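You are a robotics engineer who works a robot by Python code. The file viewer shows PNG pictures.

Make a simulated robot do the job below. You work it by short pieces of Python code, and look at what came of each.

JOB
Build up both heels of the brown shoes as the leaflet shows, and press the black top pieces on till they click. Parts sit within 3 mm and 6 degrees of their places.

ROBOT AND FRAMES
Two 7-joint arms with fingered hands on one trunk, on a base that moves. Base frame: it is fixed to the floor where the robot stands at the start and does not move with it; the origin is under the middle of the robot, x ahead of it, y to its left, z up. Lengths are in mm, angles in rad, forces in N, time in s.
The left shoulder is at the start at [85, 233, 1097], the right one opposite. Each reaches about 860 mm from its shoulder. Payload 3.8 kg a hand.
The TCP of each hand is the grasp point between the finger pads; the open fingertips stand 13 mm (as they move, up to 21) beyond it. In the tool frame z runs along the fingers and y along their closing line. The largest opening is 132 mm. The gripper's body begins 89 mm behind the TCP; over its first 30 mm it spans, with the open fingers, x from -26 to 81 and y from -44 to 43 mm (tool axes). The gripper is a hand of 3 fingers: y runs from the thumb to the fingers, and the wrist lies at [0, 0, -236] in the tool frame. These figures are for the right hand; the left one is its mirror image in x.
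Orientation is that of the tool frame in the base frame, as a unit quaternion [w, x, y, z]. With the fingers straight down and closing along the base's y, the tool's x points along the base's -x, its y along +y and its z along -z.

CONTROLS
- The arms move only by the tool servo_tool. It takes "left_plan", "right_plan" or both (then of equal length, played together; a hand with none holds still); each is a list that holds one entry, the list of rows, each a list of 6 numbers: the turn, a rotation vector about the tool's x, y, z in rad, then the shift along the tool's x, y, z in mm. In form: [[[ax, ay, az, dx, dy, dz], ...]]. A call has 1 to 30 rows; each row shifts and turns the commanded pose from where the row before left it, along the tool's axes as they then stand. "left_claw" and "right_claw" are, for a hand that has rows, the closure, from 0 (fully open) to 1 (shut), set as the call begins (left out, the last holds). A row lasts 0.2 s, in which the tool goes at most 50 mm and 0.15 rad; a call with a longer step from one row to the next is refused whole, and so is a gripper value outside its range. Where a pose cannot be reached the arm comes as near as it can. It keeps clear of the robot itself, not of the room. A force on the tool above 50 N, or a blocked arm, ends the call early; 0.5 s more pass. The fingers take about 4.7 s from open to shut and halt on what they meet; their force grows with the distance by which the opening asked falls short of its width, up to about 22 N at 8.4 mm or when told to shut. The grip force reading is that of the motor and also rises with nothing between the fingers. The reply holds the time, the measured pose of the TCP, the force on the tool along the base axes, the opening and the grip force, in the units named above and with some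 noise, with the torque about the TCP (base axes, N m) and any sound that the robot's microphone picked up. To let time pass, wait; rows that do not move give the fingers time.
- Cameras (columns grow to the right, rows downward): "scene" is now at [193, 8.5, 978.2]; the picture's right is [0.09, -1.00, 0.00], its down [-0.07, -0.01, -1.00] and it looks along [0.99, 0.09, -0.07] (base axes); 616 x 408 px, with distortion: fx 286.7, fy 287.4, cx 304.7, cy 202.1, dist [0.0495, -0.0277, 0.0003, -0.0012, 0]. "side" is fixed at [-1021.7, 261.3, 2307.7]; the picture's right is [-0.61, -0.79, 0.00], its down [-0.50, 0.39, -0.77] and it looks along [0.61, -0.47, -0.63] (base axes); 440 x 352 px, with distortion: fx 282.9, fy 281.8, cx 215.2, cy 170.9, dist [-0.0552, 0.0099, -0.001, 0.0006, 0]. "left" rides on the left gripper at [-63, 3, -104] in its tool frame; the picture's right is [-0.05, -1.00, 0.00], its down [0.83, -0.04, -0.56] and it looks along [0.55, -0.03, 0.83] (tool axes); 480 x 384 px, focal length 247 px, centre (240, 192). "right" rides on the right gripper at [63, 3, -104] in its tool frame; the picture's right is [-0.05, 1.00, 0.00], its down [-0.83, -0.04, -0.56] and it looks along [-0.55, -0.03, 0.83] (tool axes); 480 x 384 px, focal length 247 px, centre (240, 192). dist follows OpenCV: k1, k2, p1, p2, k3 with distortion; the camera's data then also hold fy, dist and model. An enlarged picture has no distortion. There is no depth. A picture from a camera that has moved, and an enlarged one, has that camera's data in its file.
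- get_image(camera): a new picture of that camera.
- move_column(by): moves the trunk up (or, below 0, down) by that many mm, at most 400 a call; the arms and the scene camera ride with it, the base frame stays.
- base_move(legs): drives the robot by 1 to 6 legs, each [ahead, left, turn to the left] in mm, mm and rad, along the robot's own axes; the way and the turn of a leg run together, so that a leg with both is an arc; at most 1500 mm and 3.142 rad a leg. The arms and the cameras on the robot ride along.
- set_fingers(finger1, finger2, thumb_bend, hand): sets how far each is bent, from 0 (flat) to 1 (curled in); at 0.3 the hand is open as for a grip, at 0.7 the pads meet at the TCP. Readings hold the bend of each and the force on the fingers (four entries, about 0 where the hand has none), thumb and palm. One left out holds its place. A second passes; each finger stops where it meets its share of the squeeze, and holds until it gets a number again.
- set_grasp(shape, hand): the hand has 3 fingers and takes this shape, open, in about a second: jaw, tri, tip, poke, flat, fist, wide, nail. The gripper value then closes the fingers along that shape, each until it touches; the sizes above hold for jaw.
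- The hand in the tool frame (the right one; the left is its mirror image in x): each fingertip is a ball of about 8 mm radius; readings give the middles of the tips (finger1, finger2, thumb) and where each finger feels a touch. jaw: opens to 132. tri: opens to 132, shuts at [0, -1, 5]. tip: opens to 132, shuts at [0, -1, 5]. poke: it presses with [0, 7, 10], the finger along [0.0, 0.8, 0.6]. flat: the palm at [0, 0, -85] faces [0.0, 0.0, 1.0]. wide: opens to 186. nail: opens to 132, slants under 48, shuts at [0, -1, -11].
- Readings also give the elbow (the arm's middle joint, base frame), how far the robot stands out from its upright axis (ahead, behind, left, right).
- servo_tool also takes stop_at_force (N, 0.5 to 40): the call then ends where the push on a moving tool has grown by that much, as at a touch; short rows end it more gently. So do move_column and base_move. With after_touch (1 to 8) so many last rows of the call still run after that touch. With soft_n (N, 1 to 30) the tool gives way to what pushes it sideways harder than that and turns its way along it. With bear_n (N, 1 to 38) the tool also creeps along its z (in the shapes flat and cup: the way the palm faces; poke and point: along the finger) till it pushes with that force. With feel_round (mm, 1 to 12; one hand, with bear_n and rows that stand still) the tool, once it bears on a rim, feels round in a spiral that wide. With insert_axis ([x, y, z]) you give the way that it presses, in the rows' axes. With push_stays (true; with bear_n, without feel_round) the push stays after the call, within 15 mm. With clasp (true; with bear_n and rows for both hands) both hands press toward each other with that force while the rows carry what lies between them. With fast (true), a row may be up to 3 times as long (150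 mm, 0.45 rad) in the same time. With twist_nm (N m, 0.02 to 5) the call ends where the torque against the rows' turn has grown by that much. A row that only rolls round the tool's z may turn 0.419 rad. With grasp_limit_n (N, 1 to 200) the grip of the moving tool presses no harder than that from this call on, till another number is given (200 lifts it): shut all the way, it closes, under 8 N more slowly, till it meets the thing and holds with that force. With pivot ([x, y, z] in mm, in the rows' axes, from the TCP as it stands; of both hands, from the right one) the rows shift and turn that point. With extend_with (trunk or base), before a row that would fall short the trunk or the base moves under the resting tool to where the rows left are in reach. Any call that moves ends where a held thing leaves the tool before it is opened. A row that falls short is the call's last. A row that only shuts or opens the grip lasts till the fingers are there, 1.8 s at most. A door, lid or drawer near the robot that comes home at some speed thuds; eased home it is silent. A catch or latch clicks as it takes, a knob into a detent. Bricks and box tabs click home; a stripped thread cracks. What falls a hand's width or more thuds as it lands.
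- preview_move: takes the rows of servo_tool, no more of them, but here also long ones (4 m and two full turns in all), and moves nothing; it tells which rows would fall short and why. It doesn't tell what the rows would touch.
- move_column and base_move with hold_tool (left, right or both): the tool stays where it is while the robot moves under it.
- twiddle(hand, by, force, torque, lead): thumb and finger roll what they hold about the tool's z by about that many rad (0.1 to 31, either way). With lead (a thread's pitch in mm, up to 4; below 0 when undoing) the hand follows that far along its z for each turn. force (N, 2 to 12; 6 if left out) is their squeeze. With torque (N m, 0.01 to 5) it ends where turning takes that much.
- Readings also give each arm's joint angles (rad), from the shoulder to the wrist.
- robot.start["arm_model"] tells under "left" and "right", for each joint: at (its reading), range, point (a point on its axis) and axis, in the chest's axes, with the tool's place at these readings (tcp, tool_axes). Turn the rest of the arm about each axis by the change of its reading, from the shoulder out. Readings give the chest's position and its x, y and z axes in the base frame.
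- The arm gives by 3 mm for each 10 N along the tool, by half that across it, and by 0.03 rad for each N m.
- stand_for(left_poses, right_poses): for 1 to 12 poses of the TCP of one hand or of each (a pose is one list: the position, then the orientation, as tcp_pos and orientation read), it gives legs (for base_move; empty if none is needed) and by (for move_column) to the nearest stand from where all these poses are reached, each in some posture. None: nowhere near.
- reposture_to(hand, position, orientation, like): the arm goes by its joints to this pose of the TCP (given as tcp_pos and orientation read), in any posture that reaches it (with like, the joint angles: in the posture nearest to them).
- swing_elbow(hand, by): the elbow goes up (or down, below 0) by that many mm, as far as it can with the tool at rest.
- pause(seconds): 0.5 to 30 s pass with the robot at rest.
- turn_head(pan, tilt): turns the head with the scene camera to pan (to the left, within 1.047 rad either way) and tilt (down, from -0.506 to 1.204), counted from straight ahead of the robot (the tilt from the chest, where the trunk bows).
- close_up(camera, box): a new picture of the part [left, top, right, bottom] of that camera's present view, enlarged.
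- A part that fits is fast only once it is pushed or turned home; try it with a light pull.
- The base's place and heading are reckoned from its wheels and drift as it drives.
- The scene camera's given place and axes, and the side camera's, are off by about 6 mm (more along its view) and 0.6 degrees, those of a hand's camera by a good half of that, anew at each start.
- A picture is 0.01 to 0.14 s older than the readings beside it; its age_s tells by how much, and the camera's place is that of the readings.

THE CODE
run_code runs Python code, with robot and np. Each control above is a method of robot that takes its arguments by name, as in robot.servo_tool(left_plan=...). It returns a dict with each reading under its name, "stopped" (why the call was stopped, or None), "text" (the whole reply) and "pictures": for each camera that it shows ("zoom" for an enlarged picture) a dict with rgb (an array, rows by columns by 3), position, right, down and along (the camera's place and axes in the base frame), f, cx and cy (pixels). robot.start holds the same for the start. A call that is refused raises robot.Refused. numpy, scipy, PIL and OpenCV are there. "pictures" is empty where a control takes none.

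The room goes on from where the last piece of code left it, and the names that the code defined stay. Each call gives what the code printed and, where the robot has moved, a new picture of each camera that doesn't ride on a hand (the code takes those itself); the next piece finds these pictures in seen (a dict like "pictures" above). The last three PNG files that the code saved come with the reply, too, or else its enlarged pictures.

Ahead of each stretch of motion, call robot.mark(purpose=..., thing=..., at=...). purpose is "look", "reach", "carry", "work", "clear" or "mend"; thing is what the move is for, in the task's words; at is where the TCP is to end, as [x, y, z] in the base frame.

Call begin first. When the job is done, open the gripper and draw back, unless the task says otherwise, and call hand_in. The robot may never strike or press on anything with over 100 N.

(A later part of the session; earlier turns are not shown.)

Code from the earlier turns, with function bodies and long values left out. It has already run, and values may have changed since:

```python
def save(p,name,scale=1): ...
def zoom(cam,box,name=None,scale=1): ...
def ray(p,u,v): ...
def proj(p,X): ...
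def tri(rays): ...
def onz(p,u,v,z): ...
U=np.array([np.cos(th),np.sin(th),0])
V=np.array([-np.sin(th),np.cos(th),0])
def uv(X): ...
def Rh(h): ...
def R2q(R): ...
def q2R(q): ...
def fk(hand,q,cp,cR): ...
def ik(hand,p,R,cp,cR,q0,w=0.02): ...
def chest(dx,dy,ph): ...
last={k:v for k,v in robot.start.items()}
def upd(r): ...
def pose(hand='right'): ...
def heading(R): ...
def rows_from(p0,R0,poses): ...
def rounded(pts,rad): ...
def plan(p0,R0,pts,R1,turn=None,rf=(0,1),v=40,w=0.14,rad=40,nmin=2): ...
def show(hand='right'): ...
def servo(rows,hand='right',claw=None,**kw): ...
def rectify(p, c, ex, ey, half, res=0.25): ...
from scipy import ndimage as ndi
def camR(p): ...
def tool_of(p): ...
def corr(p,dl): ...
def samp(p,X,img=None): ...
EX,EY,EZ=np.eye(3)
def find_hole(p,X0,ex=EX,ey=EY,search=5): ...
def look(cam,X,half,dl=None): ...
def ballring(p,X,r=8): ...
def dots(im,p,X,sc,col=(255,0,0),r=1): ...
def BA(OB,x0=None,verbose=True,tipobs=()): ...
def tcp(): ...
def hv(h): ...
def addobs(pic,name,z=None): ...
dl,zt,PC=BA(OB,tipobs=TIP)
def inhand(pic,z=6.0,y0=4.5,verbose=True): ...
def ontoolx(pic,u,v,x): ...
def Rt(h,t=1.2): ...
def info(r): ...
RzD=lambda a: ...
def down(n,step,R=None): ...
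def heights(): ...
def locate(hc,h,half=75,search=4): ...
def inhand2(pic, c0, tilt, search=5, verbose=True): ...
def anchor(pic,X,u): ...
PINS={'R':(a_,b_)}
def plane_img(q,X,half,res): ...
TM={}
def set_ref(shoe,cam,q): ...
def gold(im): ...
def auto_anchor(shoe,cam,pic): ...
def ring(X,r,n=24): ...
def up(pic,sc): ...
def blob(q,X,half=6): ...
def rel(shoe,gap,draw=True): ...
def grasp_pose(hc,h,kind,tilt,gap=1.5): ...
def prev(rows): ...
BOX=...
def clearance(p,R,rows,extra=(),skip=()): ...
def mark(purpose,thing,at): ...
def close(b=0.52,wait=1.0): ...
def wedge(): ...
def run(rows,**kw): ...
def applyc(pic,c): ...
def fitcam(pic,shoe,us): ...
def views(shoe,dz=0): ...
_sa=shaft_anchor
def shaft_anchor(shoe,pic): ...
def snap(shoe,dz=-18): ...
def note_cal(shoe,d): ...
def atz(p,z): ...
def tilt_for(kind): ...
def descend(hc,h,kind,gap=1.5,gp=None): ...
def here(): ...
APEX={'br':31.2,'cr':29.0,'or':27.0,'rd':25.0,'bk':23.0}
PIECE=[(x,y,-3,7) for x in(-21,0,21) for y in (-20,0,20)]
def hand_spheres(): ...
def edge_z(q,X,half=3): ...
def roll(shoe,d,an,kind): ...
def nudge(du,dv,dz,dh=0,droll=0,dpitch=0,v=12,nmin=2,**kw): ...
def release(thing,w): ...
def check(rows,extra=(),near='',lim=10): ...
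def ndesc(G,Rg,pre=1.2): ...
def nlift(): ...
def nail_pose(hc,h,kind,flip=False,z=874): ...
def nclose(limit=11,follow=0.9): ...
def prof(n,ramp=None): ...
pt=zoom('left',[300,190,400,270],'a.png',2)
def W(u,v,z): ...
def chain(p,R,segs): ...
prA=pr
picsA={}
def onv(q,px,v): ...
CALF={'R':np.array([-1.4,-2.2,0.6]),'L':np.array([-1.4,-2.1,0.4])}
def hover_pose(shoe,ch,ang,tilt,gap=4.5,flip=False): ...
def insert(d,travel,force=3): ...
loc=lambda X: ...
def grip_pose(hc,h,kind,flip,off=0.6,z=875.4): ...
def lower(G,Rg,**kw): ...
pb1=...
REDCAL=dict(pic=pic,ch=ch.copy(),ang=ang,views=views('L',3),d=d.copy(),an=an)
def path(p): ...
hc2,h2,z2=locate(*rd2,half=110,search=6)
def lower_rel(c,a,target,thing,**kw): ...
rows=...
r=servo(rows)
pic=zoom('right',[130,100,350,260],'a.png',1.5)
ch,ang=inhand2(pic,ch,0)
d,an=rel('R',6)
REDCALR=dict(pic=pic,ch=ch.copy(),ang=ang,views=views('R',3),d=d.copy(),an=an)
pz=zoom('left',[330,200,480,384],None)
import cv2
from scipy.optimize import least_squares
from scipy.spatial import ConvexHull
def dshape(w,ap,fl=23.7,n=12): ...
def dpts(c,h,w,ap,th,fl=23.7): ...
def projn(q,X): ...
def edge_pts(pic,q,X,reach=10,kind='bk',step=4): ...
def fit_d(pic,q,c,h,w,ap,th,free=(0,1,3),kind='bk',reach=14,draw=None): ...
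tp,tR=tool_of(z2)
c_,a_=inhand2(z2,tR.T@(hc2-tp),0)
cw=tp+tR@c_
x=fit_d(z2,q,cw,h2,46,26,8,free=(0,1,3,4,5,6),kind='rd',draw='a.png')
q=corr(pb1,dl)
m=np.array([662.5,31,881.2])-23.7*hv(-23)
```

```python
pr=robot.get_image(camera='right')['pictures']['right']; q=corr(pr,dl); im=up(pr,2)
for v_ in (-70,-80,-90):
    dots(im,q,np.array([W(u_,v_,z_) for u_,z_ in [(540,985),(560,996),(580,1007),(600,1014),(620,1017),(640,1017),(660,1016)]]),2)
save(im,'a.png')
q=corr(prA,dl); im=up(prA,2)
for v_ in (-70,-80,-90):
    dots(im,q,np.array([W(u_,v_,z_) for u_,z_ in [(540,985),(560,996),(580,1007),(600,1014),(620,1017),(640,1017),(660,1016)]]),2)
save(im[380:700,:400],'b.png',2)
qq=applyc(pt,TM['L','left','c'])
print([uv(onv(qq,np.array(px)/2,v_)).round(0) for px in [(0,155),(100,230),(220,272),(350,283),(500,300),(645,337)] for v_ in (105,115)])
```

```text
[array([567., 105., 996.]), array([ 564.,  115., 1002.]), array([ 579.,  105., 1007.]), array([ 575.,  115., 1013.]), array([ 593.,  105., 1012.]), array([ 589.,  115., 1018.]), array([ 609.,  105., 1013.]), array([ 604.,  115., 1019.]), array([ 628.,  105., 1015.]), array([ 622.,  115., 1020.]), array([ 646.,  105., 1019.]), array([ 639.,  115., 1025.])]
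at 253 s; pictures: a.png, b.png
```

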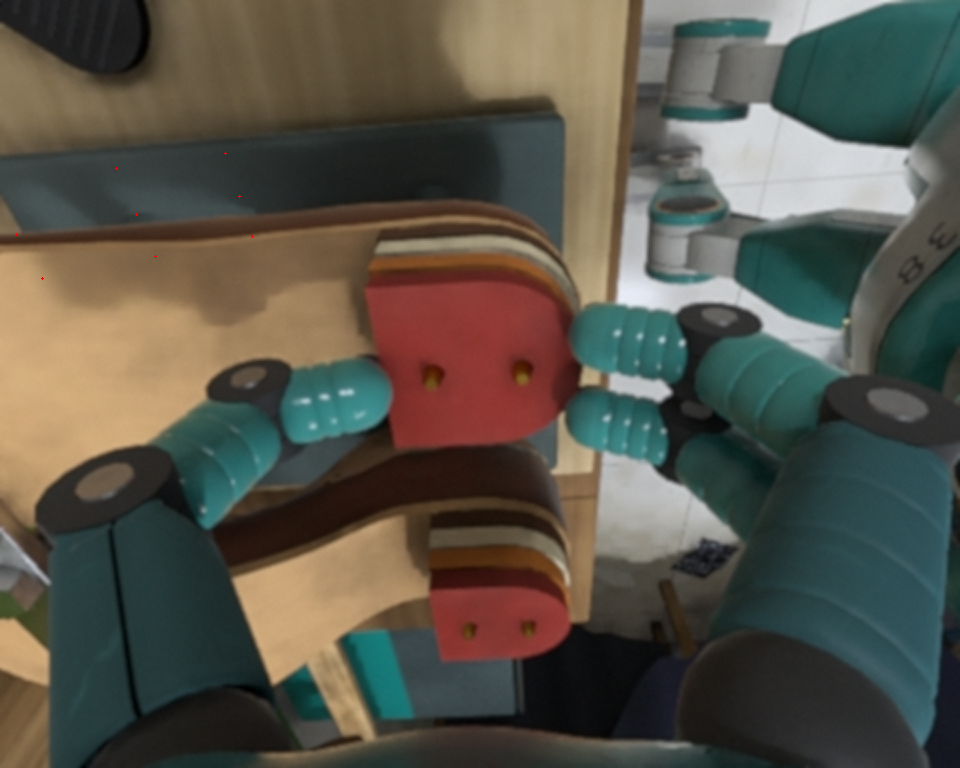

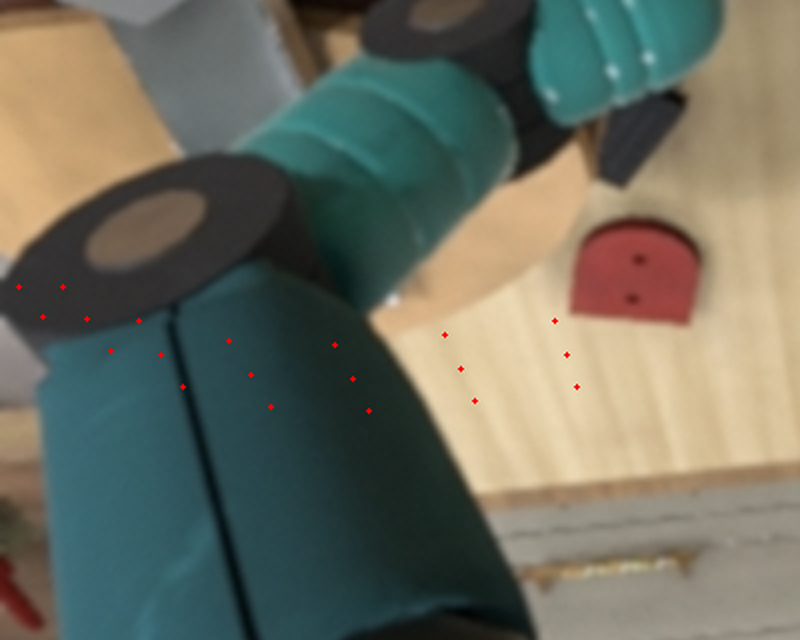

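```python
BOX['Rfore']=([560,-79,975],[615,4,1020]); BOX['Rfore2']=([615,-72,975],[652,4,1020]); BOX['Rupper']=([545,-70,935],[630,0,975])
APEX['bk']=25.3
bk1=(np.array([641.0,38.7,881.2]),-23.3)
G,Rg=grip_pose(*bk1,'bk',True,1.0); print(uv(G))
def path(p): return [atz(p,1052),W(530,-160,1050),W(630,-165,925),G+[0,0,17]-6*V]
p,R=here(); rows=plan(p,R,path(p)+[G+[0,0,10],G],Rg,rad=30,rf=(0.1,0.85)); print(len(rows),prev(rows),clearance(p,R,rows))
release('red heel piece',50)
p,R=here(); rows=plan(p,R,path(p),Rg,v=36,rad=30,rf=(0.1,0.85)); check(rows,near='R',lim=8)
mark('reach','black top piece',G)
r=servo(rows); info(r)
z2=look('right',bk1[0],110,dl); q=corr(z2,dl)
x=fit_d(z2,q,bk1[0],bk1[1],44.3,25.3,8,free=(0,1,3,4,5,6),reach=20,draw='a.png'); snap('R',-10)
```

```text
[ 628.02 -131.44  875.4 ]
13 every row is in reach
right fingertips at the last pose, as now bent (base frame): [[608.0, 41.0, 885.0], [617.0, 63.0, 885.0], [667.0, 28.0, 886.0]] {'Rheel': (20, 0, (0, -36, -7)), 'Rstack': (-4, 0, (-12, 35, -6)), 'Rfore': (9, 11, (-12, 35, -86)), 'stand': (-1, 12, (-12, 52, -20)), 'Rfore2': (17, 11, (-12, 35, -86)), 'Rupper': (2, 12, (-12, 61, -53))}
right t 255.1 p [ 475.5   90.5 1023.3] hd -165.30 tilt [-0.09  0.07] F [0.2, -0.2, -0.7] M [0.01, 0.02, -0.03] w 50.3 gf 0.1 stop: None
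   tcp [ 477.09   90.24 1022.22] ff [0.0, 0.0, 0.1, 0.0, 0.0, 0.0] tips [[11.8, 33.0, -9.5], [-11.6, 32.5, -9.2], [0.5, -34.0, -10.2]] touch None mean None []
13 every row is in reach
right fingertips at the last pose, as now bent (base frame): [[608.0, 35.0, 902.0], [617.0, 57.0, 901.0], [674.0, 20.0, 902.0]] {'Rstack': (5, 0, (-12, 35, -6)), 'Rfore': (12, 12, (-12, 48, -70)), 'stand': (11, 12, (-12, 35, -6)), 'Rfore2': (22, 12, (-12, 35, -86)), 'Rupper': (8, 12, (-12, 61, -53))}
Traceback (most recent call last):
  File "code125", line 8, in <module>
    p,R=here(); rows=plan(p,R,path(p),Rg,v=36,rad=30,rf=(0.1,0.85)); check(rows,near='R',lim=8)
                                                                     ~~~~~^^^^^^^^^^^^^^^^^^^^^
  File "code84", line 9, in check
    assert pv.startswith('every') and len(rows)<=30 and all(v[0]>lim for k,v in cl.items() if k not in [n+s for n in near for s in('heel','stack')])
           ^^^^^^^^^^^^^^^^^^^^^^^^^^^^^^^^^^^^^^^^^^^^^^^^^^^^^^^^^^^^^^^^^^^^^^^^^^^^^^^^^^^^^^^^^^^^^^^^^^^^^^^^^^^^^^^^^^^^^^^^^^^^^^^^^^^^^^^^^
AssertionError
at 255 s; pictures: scene, side
```

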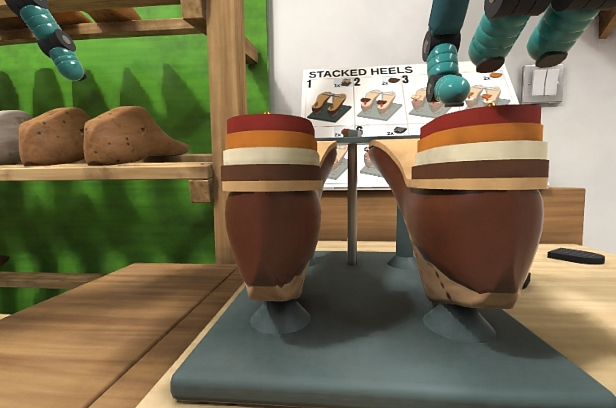

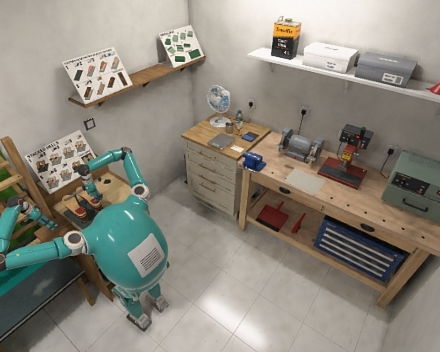

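```python
mark('reach','black top piece',G)
r=servo(rows); info(r)
z2=look('right',bk1[0],110,dl); q=corr(z2,dl)
x=fit_d(z2,q,bk1[0],bk1[1],44.3,25.3,8,free=(0,1,3,4,5,6),reach=20,draw='a.png'); snap('R',-10)
pr=robot.get_image(camera='right')['pictures']['right']; save(pr,'b.png',2)
```

```text
right t 258.1 p [642.7  34.4 891.3] hd 156.90 tilt [0.03 0.16] F [0.0, -0.2, -0.1] M [0.0, 0.03, 0.0] w 50.3 gf 0.0 stop: None
   tcp [643.74  34.33 892.22] ff [0.0, 0.0, 0.1, 0.0, 0.1, 0.1] tips [[11.8, 33.0, -9.5], [-11.6, 32.5, -9.2], [0.5, -34.0, -10.2]] touch None mean None []
   fit [642.5   39.12 881.2  -23.32  44.26  25.57   8.21] n 151 rms 0.20
at 258 s; pictures: scene, side, a.png, c.png, b.png
```

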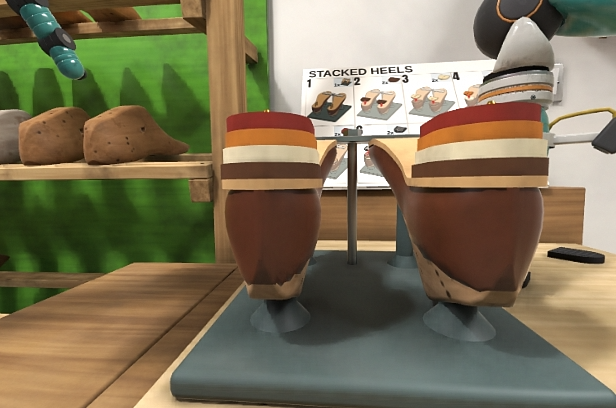

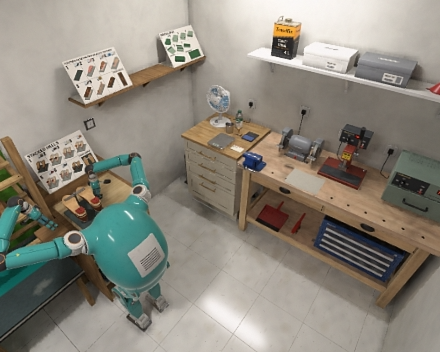

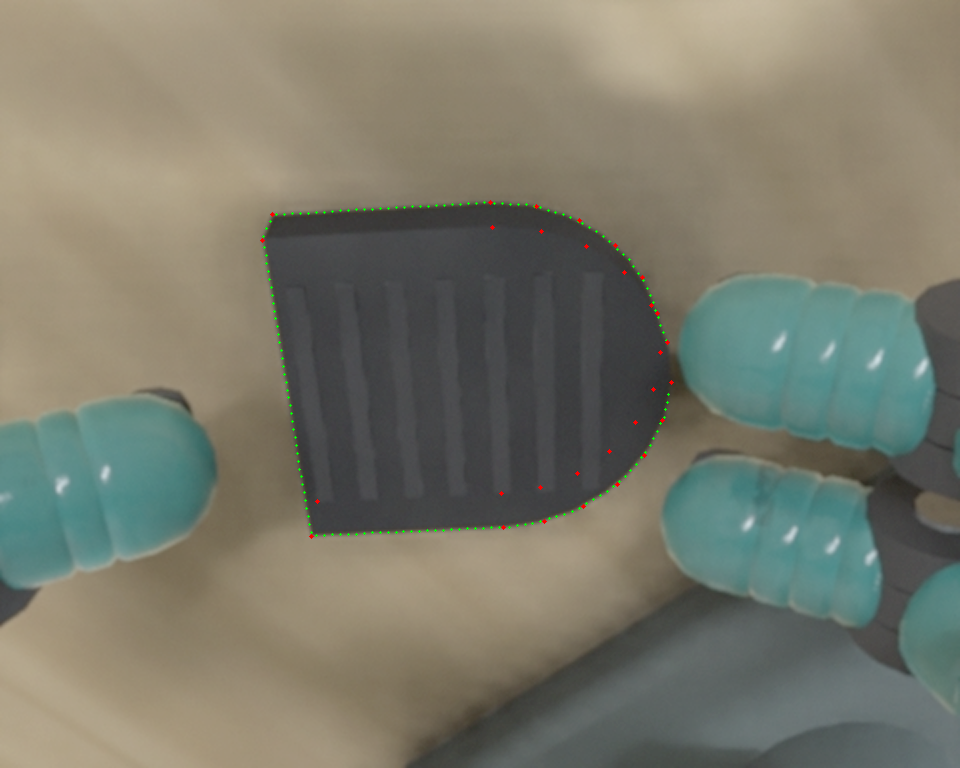

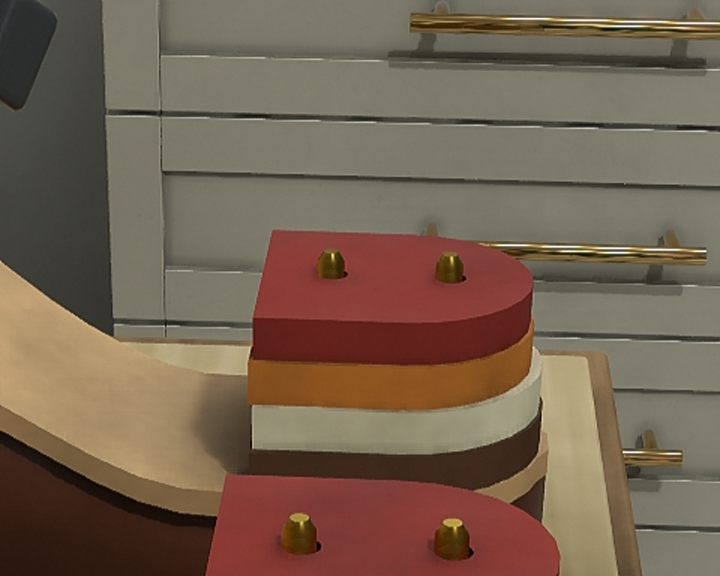

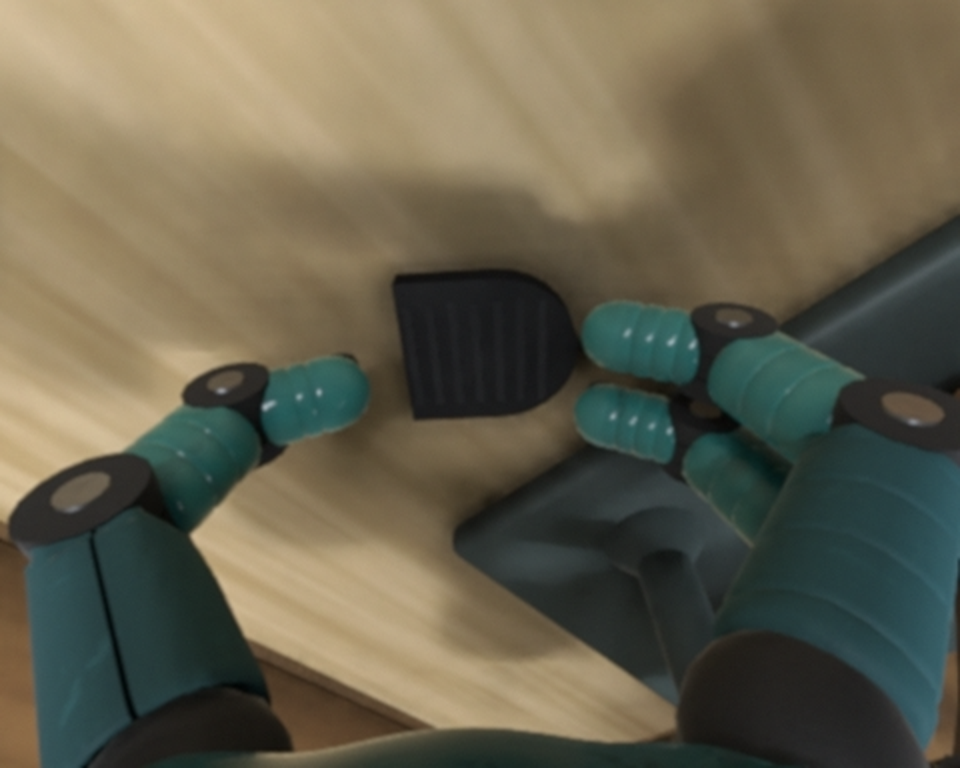

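```python
def inhand_bk(pic,c0,flip,a0=0,draw='a.png',reach=14):
    q=corr(pic,dl); tp,tR=tool_of(pic); R0=Rh(0); M=R0@tR.T
    q=dict(q); q['position']=M@(q['position']-tp)
    for k in('right','down','along'): q[k]=M@q[k]
    h=a0+(180 if flip else 0)
    x=fit_d(pic,q,R0@np.array(c0,float)+0.37*hv(h),h,44.35,25.5,8.25,free=(0,1,2,3),reach=reach,draw=draw)
    c=R0.T@(x[:3]-0.37*hv(x[3])); a=x[3]-(180 if flip else 0); print('   black in hand',c,'ang %.2f'%a); return c,a
tp,tR=tool_of(z2); c_,a_=inhand_bk(z2,tR.T@(x[:3]-tp),True)
r=lower_rel(c_,a_,[0,-0.2,-6.0],'black top piece')
pic=zoom('right',[130,100,350,260]); c_,a_=inhand_bk(pic,[0,-0.2,-5.8],True)
```

```text
fit [  3.07  -3.94 -11.05 179.85  44.35  25.5    8.25] n 152 rms 0.23
   black in hand [-3.94  3.44 11.05] ang -0.15
right t 259.9 p [641.8  37.  874.5] hd 156.33 tilt [ 0.16 -0.03] F [-0.1, 0.7, -0.2] M [0.01, 0.0, 0.04] w 50.3 gf 0.1 stop: None
   tcp [641.39  37.48 874.72] ff [0.1, 0.1, 0.0, 0.0, 0.1, 0.0] tips [[11.8, 33.0, -9.5], [-11.6, 32.5, -9.2], [0.5, -34.0, -10.2]] touch None mean None []
   heights [13.2, 13.0, 14.1] [641.44  39.42 874.71]
   fit [ -0.35  -0.27   5.52 180.46  44.35  25.5    8.25] n 166 rms 0.27
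   black in hand [-0.27  0.02 -5.52] ang 0.46
at 260 s; pictures: scene, side, a.png
```

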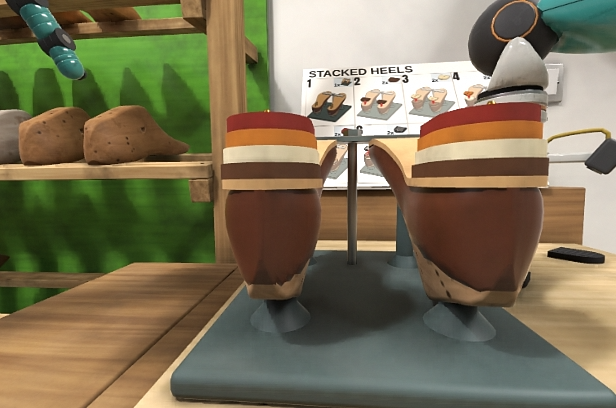

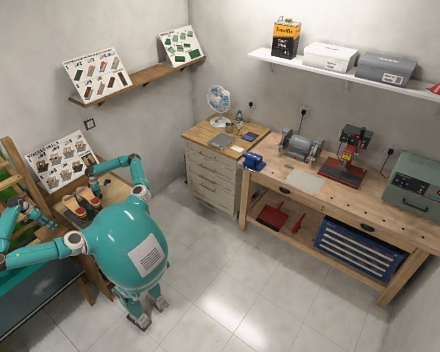

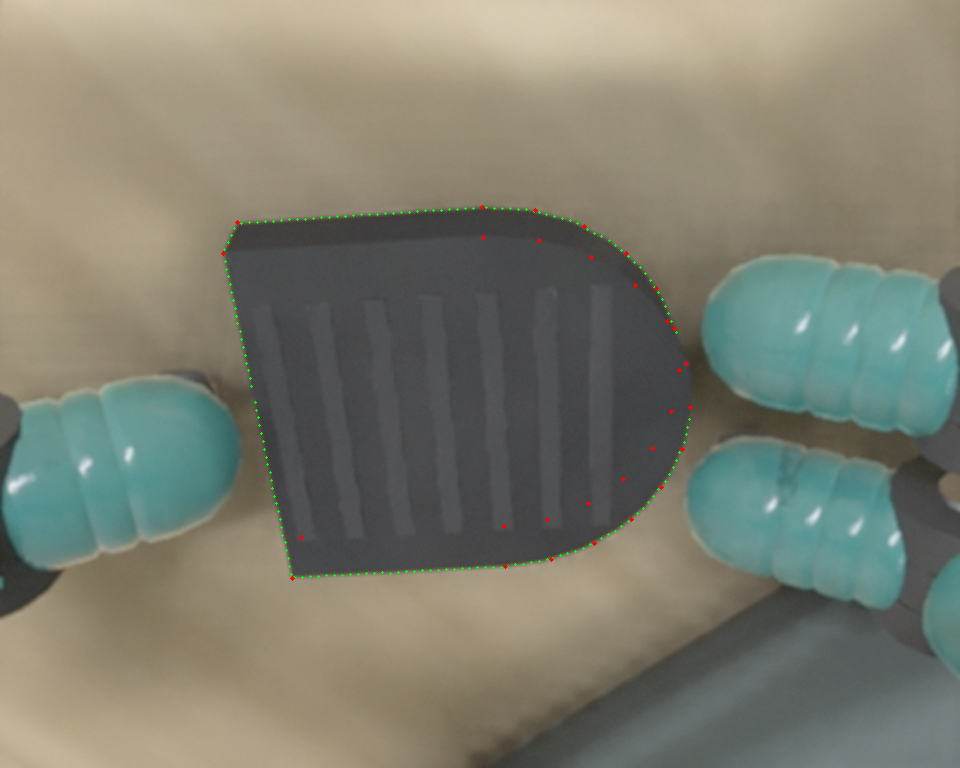

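```python
nclose(11,0.3); wedge()
mark('carry','black top piece',atz(sum(PINS['L'])/2,1013))
if min(np.array(last['right_finger forces'])[[0,1,4]])>1.5:
    p,R=here(); r=servo(plan(p,R,[p+[0,0,5],p+[0,0,12]-7*V],R,v=4,rad=4)); info(r); wedge()
    pic=zoom('right',[130,100,350,260]); ch,ang=inhand_bk(pic,[0,0,-5.8],True)
    T,Rg=hover_pose('L',ch,ang,0,9,True); p,R=here()
    rows=plan(p,R,[W(622,-160,915),W(540,-165,1050),T+[0,0,30],T],Rg,v=28,w=0.14,rad=30,rf=(0.1,0.9)); check(rows,PIECE,near='L',lim=5)
```

```text
right t 261.3 p [641.7  37.1 874.8] hd 156.33 tilt [ 0.22 -0.13] F [0.4, 0.2, 1.9] M [-0.04, -0.01, 0.03] w 40.4 gf 10.6 stop: None
   tcp [641.22  37.67 875.05] ff [5.2, 5.0, 0.0, 0.1, 10.9, 0.1] tips [[11.5, 28.4, -8.9], [-11.9, 29.1, -11.1], [0.7, -29.3, -11.5]] touch [[7.0, 23.5, -3.0], [-6.9, 25.0, -3.0], [2.3, -24.2, -3.8]] mean None []
   heights [12.9, 15.2, 15.7]
   line 0.9 wedge thumb 56 fingers 58
right t 262.6 p [642.2  31.6 886.8] hd 156.43 tilt [ 0.16 -0.03] F [0.1, 0.0, 0.0] M [0.04, 0.0, 0.01] w 39.5 gf 10.2 stop: None
   tcp [642.79  32.61 887.24] ff [5.4, 4.8, 0.1, 0.0, 10.2, 0.0] tips [[11.5, 28.4, -8.9], [-11.9, 29.1, -11.1], [-0.2, -28.5, -12.2]] touch [[7.9, 24.5, -2.2], [-6.9, 24.8, -3.6], [3.3, -23.5, -3.7]] mean None []
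   line 1.0 wedge thumb 59 fingers 61
   fit [ -0.25  -0.23   5.52 180.14  44.35  25.5    8.25] n 137 rms 0.28
   black in hand [-0.23  0.12 -5.52] ang 0.14
19 every row is in reach
right fingertips at the last pose, as now bent (base frame): [[423.0, 177.0, 1036.0], [416.0, 200.0, 1037.0], [475.0, 203.0, 1037.0]] {'Rstack': (28, 11, (-12, 35, -6)), 'Lstack': (1, 18, (-21, -20, -3)), 'Rfore': (16, 0, (-12, 48, -70)), 'Lfore': (22, 18, (0, -54, -18)), 'stand': (13, 0, (-12, 35, -6)), 'Rfore2': (25, 0, (-12, 35, -86)), 'Rupper': (11, 0, (-12, 61, -53))}
at 263 s; pictures: scene, side, c.png, a.png
```

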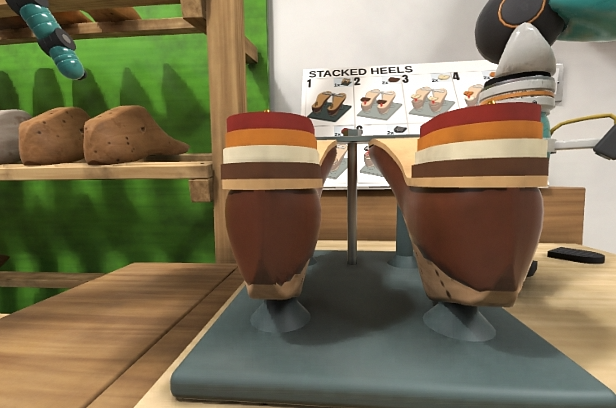

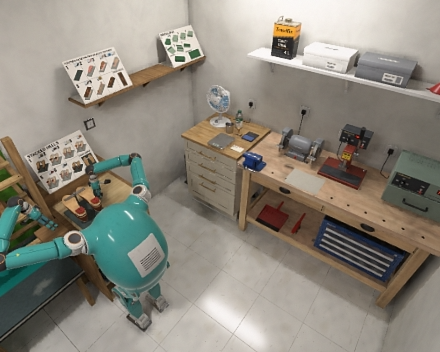

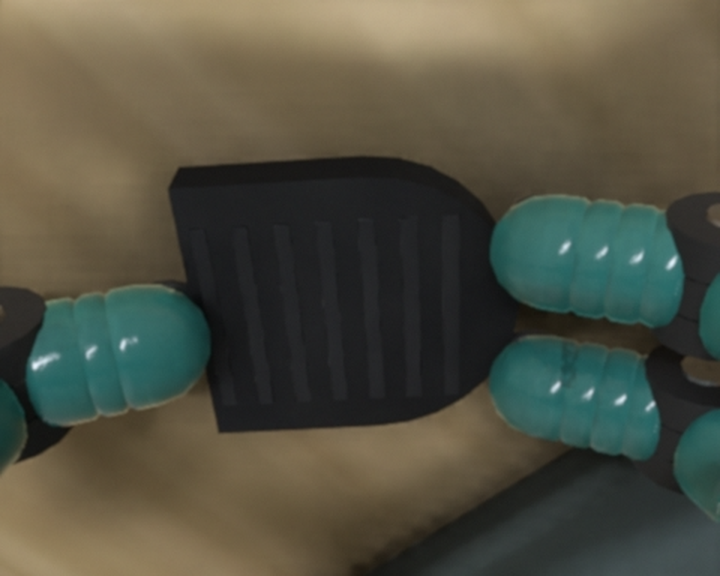

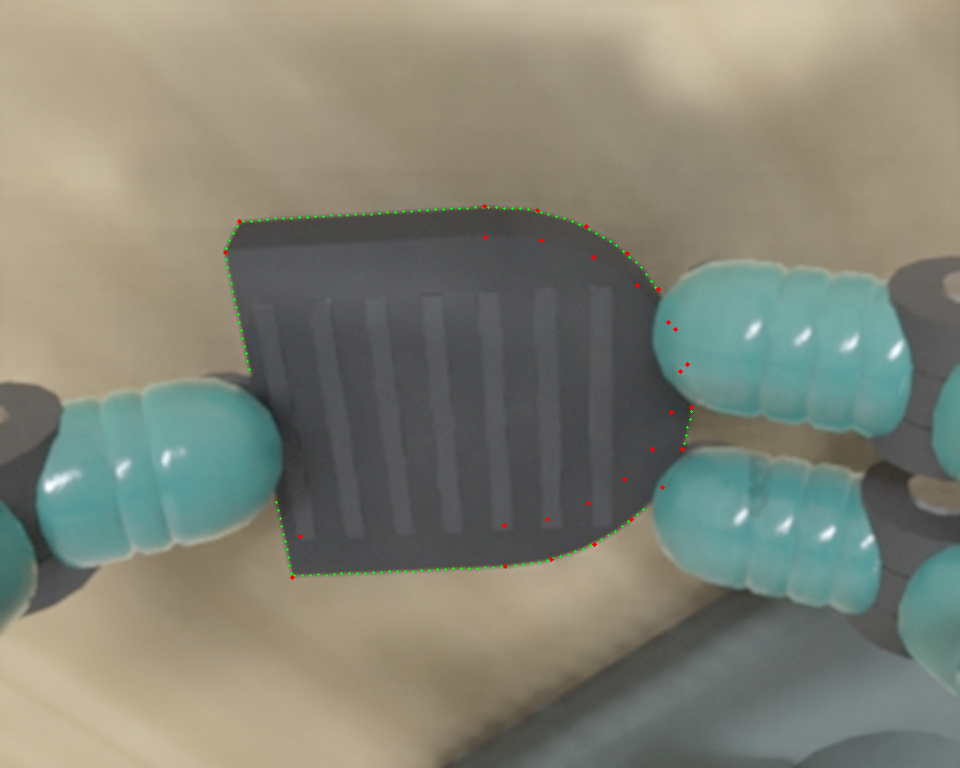

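```python
r=servo(rows); info(r); wedge()
ps,pl=views('L',3)
g=lambda im,e=0.45:(255*(im/255.)**e).astype(np.uint8)
save(g(up(ps,1.5)),'b.png'); save(g(up(pl,2),0.7)[::-1,::-1].copy(),'c.png')
pic=zoom('right',[130,100,350,260],'a.png',1.5)
```

```text
right t 266.9 p [ 446.4  195.  1025.9] hd -165.46 tilt [-0.25  0.05] F [0.4, 0.0, 0.7] M [0.01, -0.02, 0.01] w 39.6 gf 11.2 stop: None
   tcp [ 447.2   196.01 1025.03] ff [5.3, 5.0, 0.0, 0.0, 10.0, 0.1] tips [[11.5, 28.4, -8.9], [-11.9, 29.1, -11.1], [-0.2, -28.5, -12.2]] touch [[6.9, 23.7, -3.4], [-7.4, 25.5, -3.0], [2.7, -23.8, -3.2]] mean None []
   line 0.0 wedge thumb 62 fingers 59
at 267 s; pictures: scene, side, b.png, c.png, a.png
```

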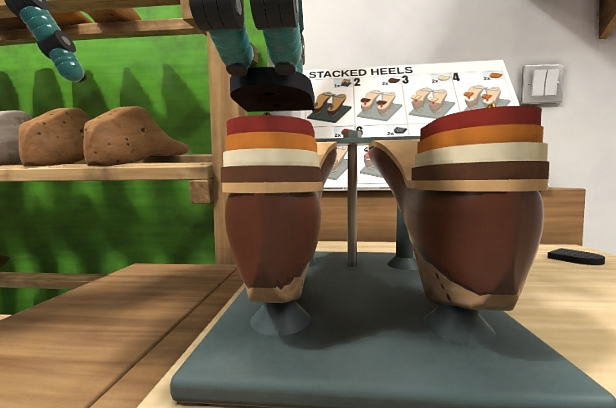

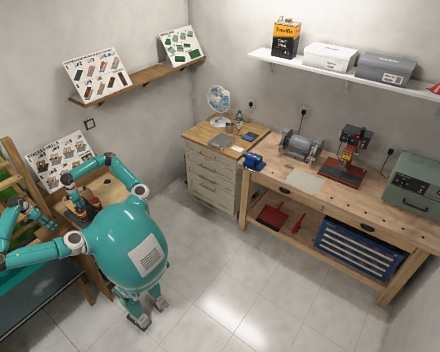

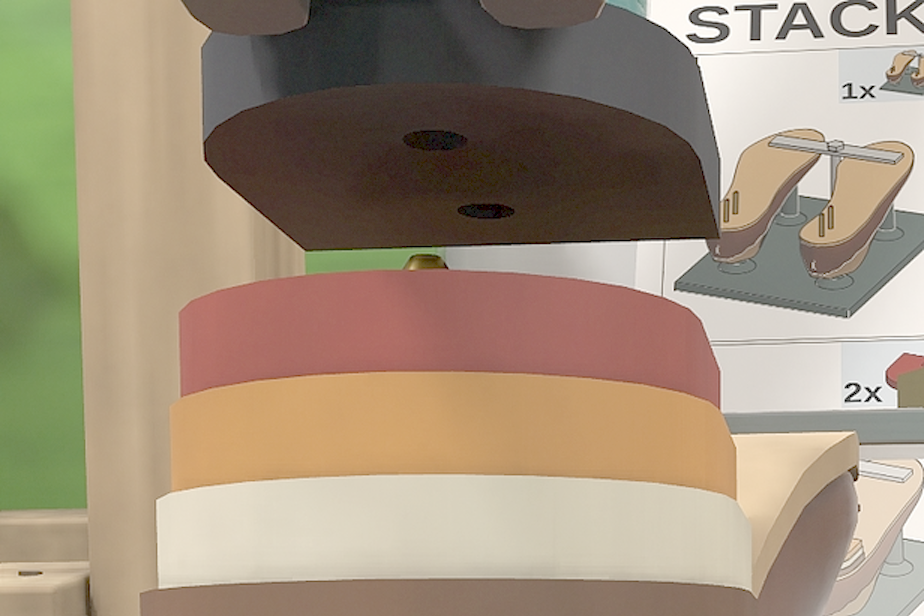

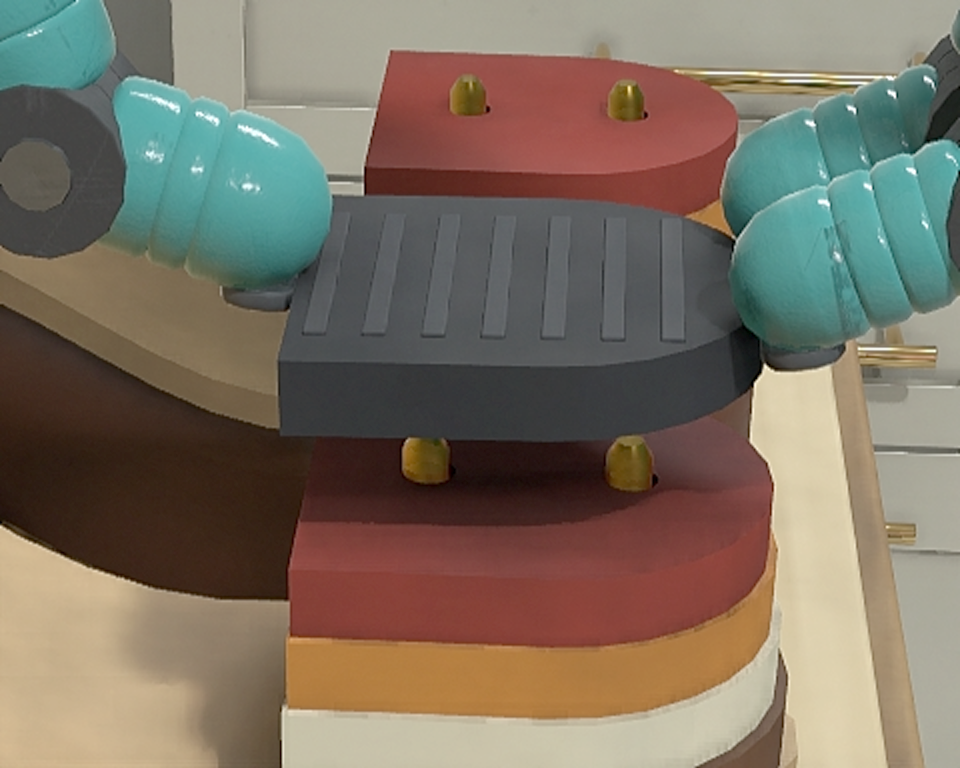

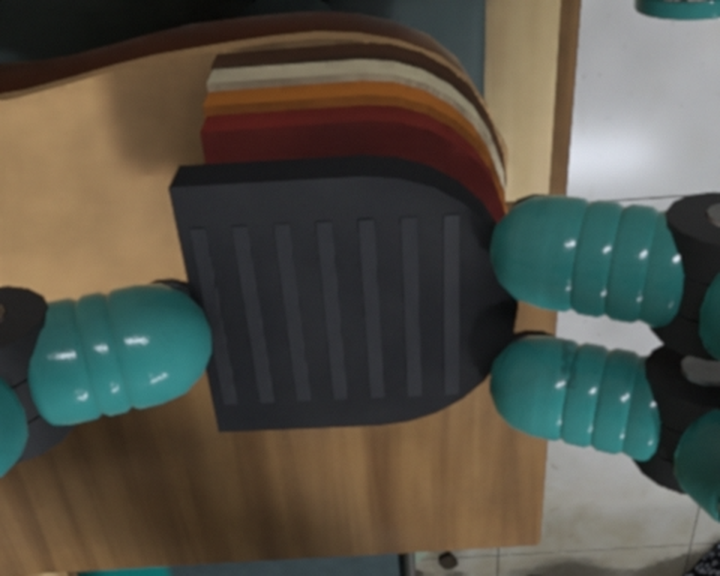

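```python
def feat(im):
    im=im.astype(np.float32); L=np.log(im+12); return np.dstack([ndi.gaussian_filter(L,(2,2,0),order=(0,1,0)),ndi.gaussian_filter(L,(2,2,0),order=(1,0,0))]).astype(np.float32)
def ref_anchor(pic,ref,Xs,half=5):
    sh=[]
    for X in Xs:
        T_,_,_=plane_img(ref,X,half,0.05); im,ex,ey=plane_img(pic,X,half+3.5,0.05)
        f1,f2=np.linalg.norm(feat(im),axis=2),np.linalg.norm(feat(T_),axis=2)
        m=cv2.matchTemplate(f1,f2,cv2.TM_CCOEFF_NORMED); i,j=np.unravel_index(m.argmax(),m.shape); n=(m.shape[0]-1)/2
        sh.append(((j-n)*ex+(i-n)*ey)*0.05); print('    anchor %.2f %.2f score %.2f'%((j-n)*.05,(i-n)*.05,m.max()))
    q=dict(pic); q['position']=pic['position']-np.mean(sh,0); return q
A_=hv(14.7); B_=hv(104.7)
REF={}
for s_,C,zs in (('L',REDCAL,-8),('R',REDCALR,-6)):
    REF[s_]=(auto_anchor(s_,'scene',C['views'][0]),_sa(s_,C['views'][1],zs))
def corner_u(q,shoe,hw,dv,zc):
    X=sum(PINS[shoe])/2+24*A_+(hw+dv)*B_+[0,0,zc]; s=np.arange(-4,4,0.05)
    I=np.mean([np.log(samp(q,X+s[:,None]*A_+[0,0,k])+12) for k in np.linspace(-2,2,9)],0)
    G=np.linalg.norm(ndi.gaussian_filter1d(I,3,axis=0,order=1,mode='nearest'),axis=1); return s[G.argmax()]
CU={}
for s_,C in (('L',REDCAL),('R',REDCALR)):
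    cu=corner_u(REF[s_][1],s_,23.1,C['d'][1]+24*np.radians(C['an']),C['d'][2]+4); CU[s_]=cu+23.1*np.radians(C['an'])-C['d'][0]; print(s_,cu,CU[s_])
def relb(shoe,gap):
    c=sum(PINS[shoe])/2; ps,pl=views(shoe,3)
    XS={'L':[c-2*A_+25*B_-[0,0,21],c-2*A_-25*B_-[0,0,21]],'R':[c+24*A_+25*B_-[0,0,21]]}[shoe]
    qs=ref_anchor(ps,REF[shoe][0],XS); ql=ref_anchor(pl,REF[shoe][1],[c+24*A_+25*B_-[0,0,20]],half=4)
    d=np.array([0,0,gap],float); an=0; Xs=[]
    for P in PINS[shoe]:
        X,r1,e1=find_hole(qs,blob(qs,P+[0,0,gap]),search=0); Xs.append(X); print('    hole r %.2f e %.2f'%(r1,e1))
    for it in range(4):
        du=corner_u(ql,shoe,22.1,d[1]+24*np.radians(an),d[2]+4)+22.1*np.radians(an)-CU[shoe]; out=[]
        for P,X in zip(PINS[shoe],Xs):
            o=qs['position']; Y=o+(X-o)*((P-o)@U+du)/((X-o)@U); out.append(uv(Y-P))
        d=(out[0]+out[1])/2; an=np.degrees((out[1][1]-out[0][1])/22)
    print('   REL',d,'yaw %.2f pitch %.2f'%(an,np.degrees((out[1][2]-out[0][2])/22)))
    ims,iml=g(up(ps,1.5)),g(up(pl,2),0.7)
    for P,X in zip(PINS[shoe],Xs): dots(ims,qs,ring(X,2.75),1.5,(0,255,0)); dots(ims,qs,ring(P,1.4,12),1.5); dots(iml,ql,ring(P-[0,0,4],2.5,12),2)
    save(ims,'b.png'); save(iml[::-1,::-1].copy(),'c.png'); return d,an
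d,an=relb('L',9)
```

```text
anchor scene shift -0.05 -0.45 score 0.76 0.97
   shaft shift [1.18 1.48]
   anchor scene shift -0.10 0.05 score 0.77 0.99
   shaft shift [0.53 0.58]
L 0.499999999999984 -0.3224144799202621
R 0.799999999999983 -0.2160426618674871
    anchor -0.25 -0.55 score 0.99
    anchor -0.20 -0.55 score 0.97
    anchor 1.60 0.10 score 0.91
    hole r 2.85 e 0.18
    hole r 3.18 e 0.82
   REL [-2.95 -3.89  7.68] yaw -12.23 pitch -7.77
at 267 s; pictures: b.png, c.png
```

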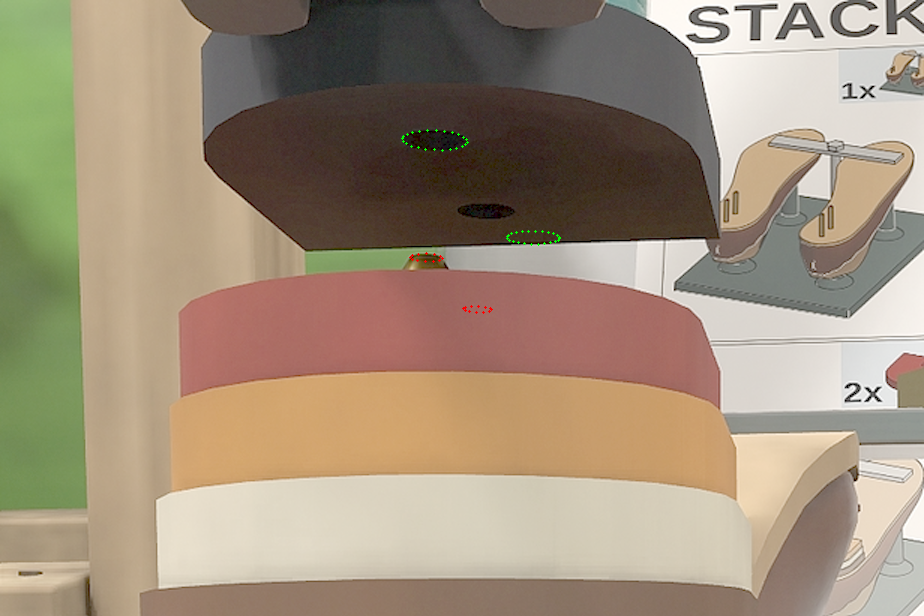

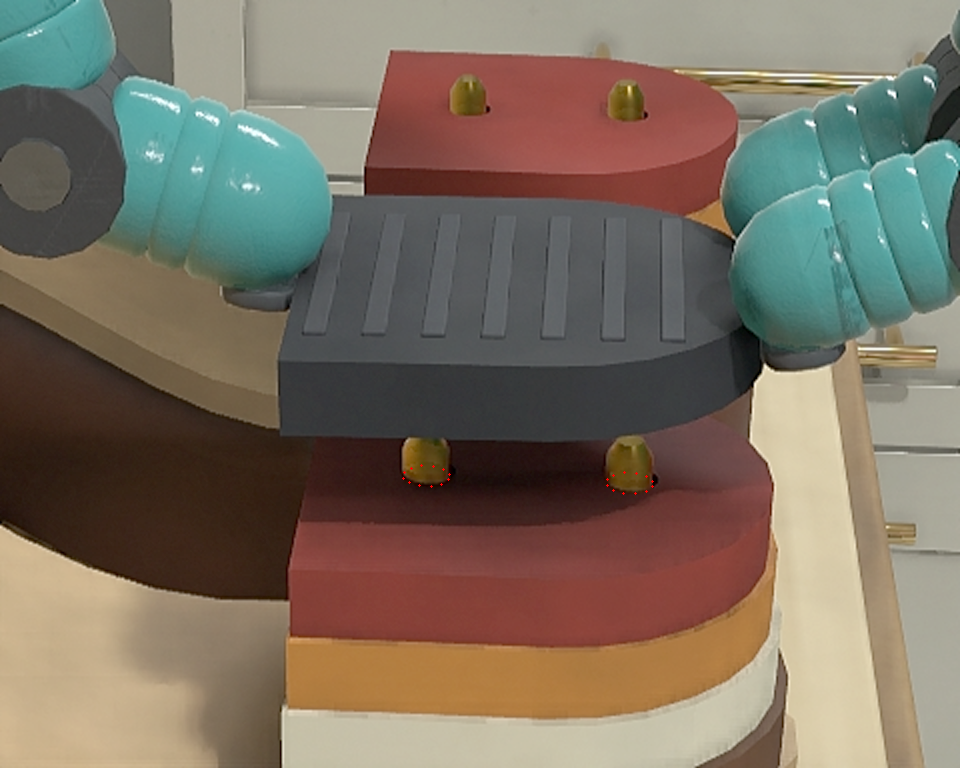

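```python
_blob0=blob
def blob(q,X,half=4):
    im,ex,ey=plane_img(q,X,half+4,0.1); I=im.astype(float).sum(2); n=I.shape[0]//2; I=np.minimum(I,1.15*np.median(I[n-25:n+15,n-50:n+50])); L=np.log(I+5)
    s=ndi.gaussian_filter(L,(4,14))-ndi.gaussian_filter(L,(9,28)); g_=(np.arange(L.shape[0])+.5)*0.1-half-4
    s[(abs(g_[None])>half)|(abs(g_[:,None])>3.2)]=1e9; i,j=np.unravel_index(s.argmin(),s.shape)
    return onz(q,*proj(q,X+g_[j]*ex+g_[i]*ey),X[2])
d,an=relb('L',9.5)
```

```text
anchor -0.25 -0.55 score 0.99
    anchor -0.20 -0.55 score 0.97
    anchor 1.60 0.10 score 0.91
    hole r 2.88 e 0.16
    hole r 2.92 e 0.10
   REL [ 0.7  -0.76 10.04] yaw -0.31 pitch -1.23
at 267 s; pictures: b.png, c.png
```

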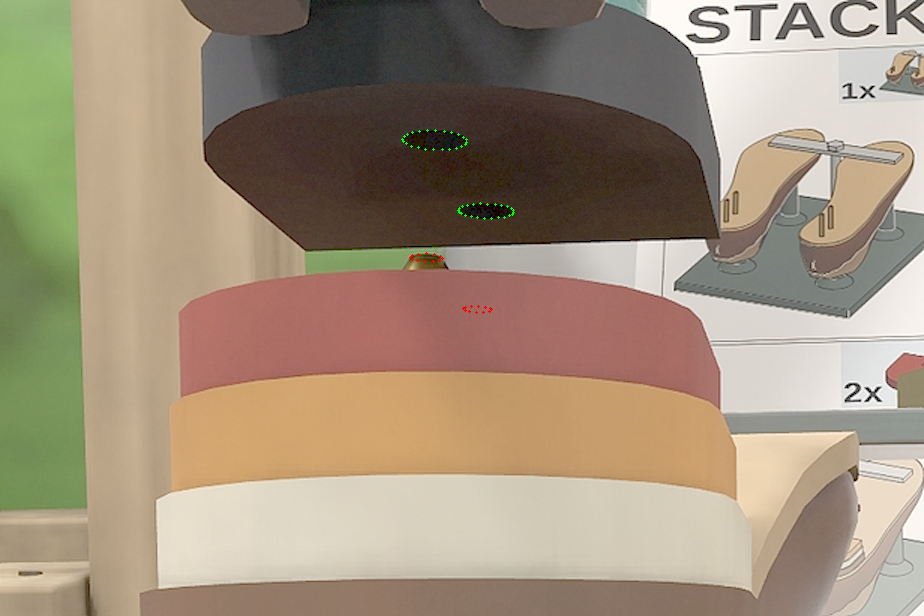

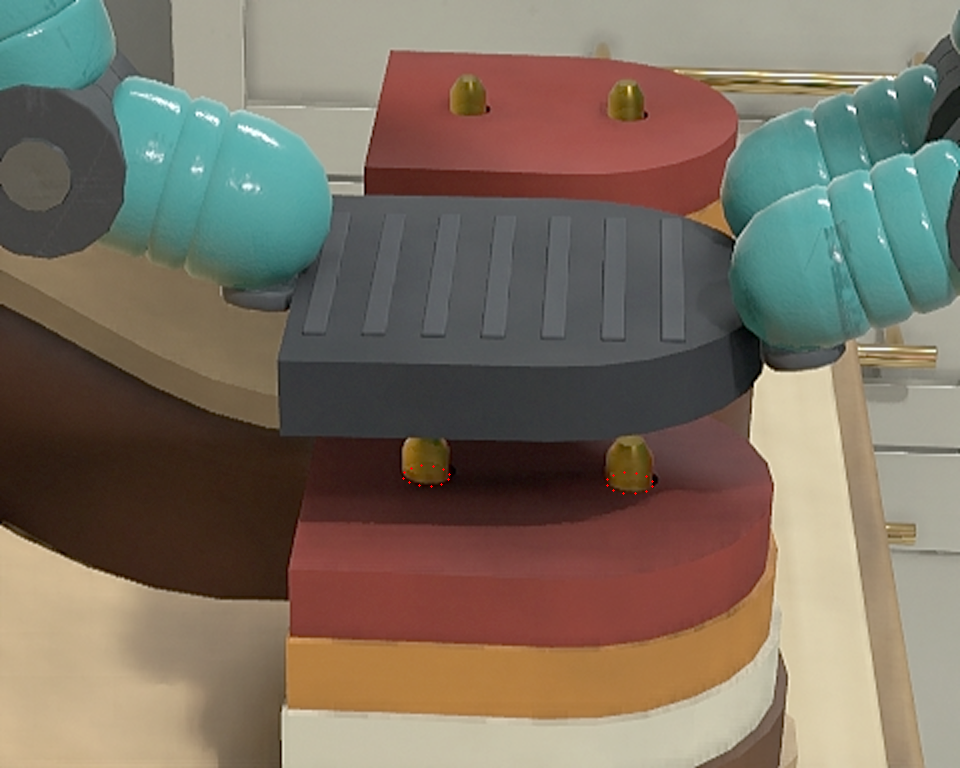

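```python
def set_on(d,depth=6.5,force=3):
    p,R=here(); a=d[2]-1.0
    rows=[[0,0,0]+[float(x) for x in R.T@(-d[0]*U-d[1]*V-a*0.36*EZ)]]+down(1,a*0.38)+down(1,a*0.26)+down(int(round((depth+1)/1.1)),1.1)
    r=servo(rows,stop_at_force=force); info(r); print('   moved',uv(here()[0]-p),'of',5+d[2]); print(r['text'][:1500]); return r
r=set_on(d); snap('L',-5)
```

```text
right t 269.1 p [ 445.2  196.4 1012.7] hd -165.46 tilt [-0.18  0.14] F [1.2, 0.5, 1.9] M [0.02, 0.01, -0.02] w 39.9 gf 10.7 stop: stopped in row 9 (right hand): the force on the tool changed by as much as was asked; the commanded pose now lies on the row's line, as far along as the tool got
   tcp [ 448.2   196.38 1013.01] ff [4.5, 4.9, 0.0, 0.0, 10.7, 0.0] tips [[11.5, 28.4, -8.9], [-12.2, 28.9, -10.4], [0.4, -29.3, -11.9]] touch [[7.4, 23.8, -2.7], [-6.6, 25.4, -2.8], [2.1, -22.9, -2.7]] mean None ["stopped in row 9 (right hand): the force on the tool changed by as much as was asked; the commanded pose now lies on the row's line, as far along as the tool got"]
   moved [  0.14   0.88 -12.61] of 15.035303441874078
clock: 269.1
left_tcp_pos: [395.6, 382.5, 1077.4]
left_orientation: [0.114, 0.783, -0.592, 0.152]
left_force: [-0.3, -0.7, -0.1]
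left_moment: [0.01, -0.01, 0.02]
left_grip_width: 132.1
left_gripper_force: 0.1
left_shape: jaw
left_bend: [0.3, 0.3, 0.3]
left_finger forces: [0.0, 0.0, 0.0, 0.0, 0.0, 0.1]
left_fingertips: [[-12.2, 74.2, 4.6], [11.4, 73.6, 5.2], [0.0, -74.9, 3.8]]
left_joint angles: [2.393, 1.812, -1.391, 2.122, -0.803, 1.525, 0.922]
left_elbow: [125.9, 611.6, 1205.9]
right_tcp_pos: [445.2, 196.4, 1012.7]
right_orientation: [0.0, 0.791, -0.612, -0.002]
right_force: [1.2, 0.5, 1.9]
right_moment: [0.02, 0.01, -0.02]
right_grip_width: 39.9
right_gripper_force: 10.7
right_shape: nail
right_bend: [0.62, 0.61, 0.45]
right_finger forces: [4.5, 4.9, 0.0, 0.0, 10.7, 0.0]
right_fingertips: [[11.5, 28.4, -8.9], [-12.2, 28.9, -10.4], [0.4, -29.3, -11.9]]
right_touch: [[7.4, 23.8, -2.7], [-6.6, 25.4, -2.8], [2.1, -22.9, -2.7]]
right_joint angles: [2.32, 0.674, -1.218, 1.854, 1.969, -1.641, -1.395]
right_elbow: [546.8, -88.8, 1211.1]
right joints allow a turn about the tool's z of: [4.712, -1.571]
trunk travel left (down, up): [-385.0, 96.0]
robot x, y, heading: [110.7, 58.4, 0.27]
stands out: [453.0, 280.0, 599.0, 318.0]
chest position: [143.8, 69.0, 1085.4]
chest axes: [[0.868, 0.2426, -0.4332], [-0.2692, 0.9631, -0.0001], [0.4172, 0.1167, 0.9013]]
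head pan, tilt: [0.087, 0.072]
stopped in row 9 (right hand): the force on the tool changed by as much as was asked; the commande
at 269 s; pictures: scene, side, b.png, c.png
```

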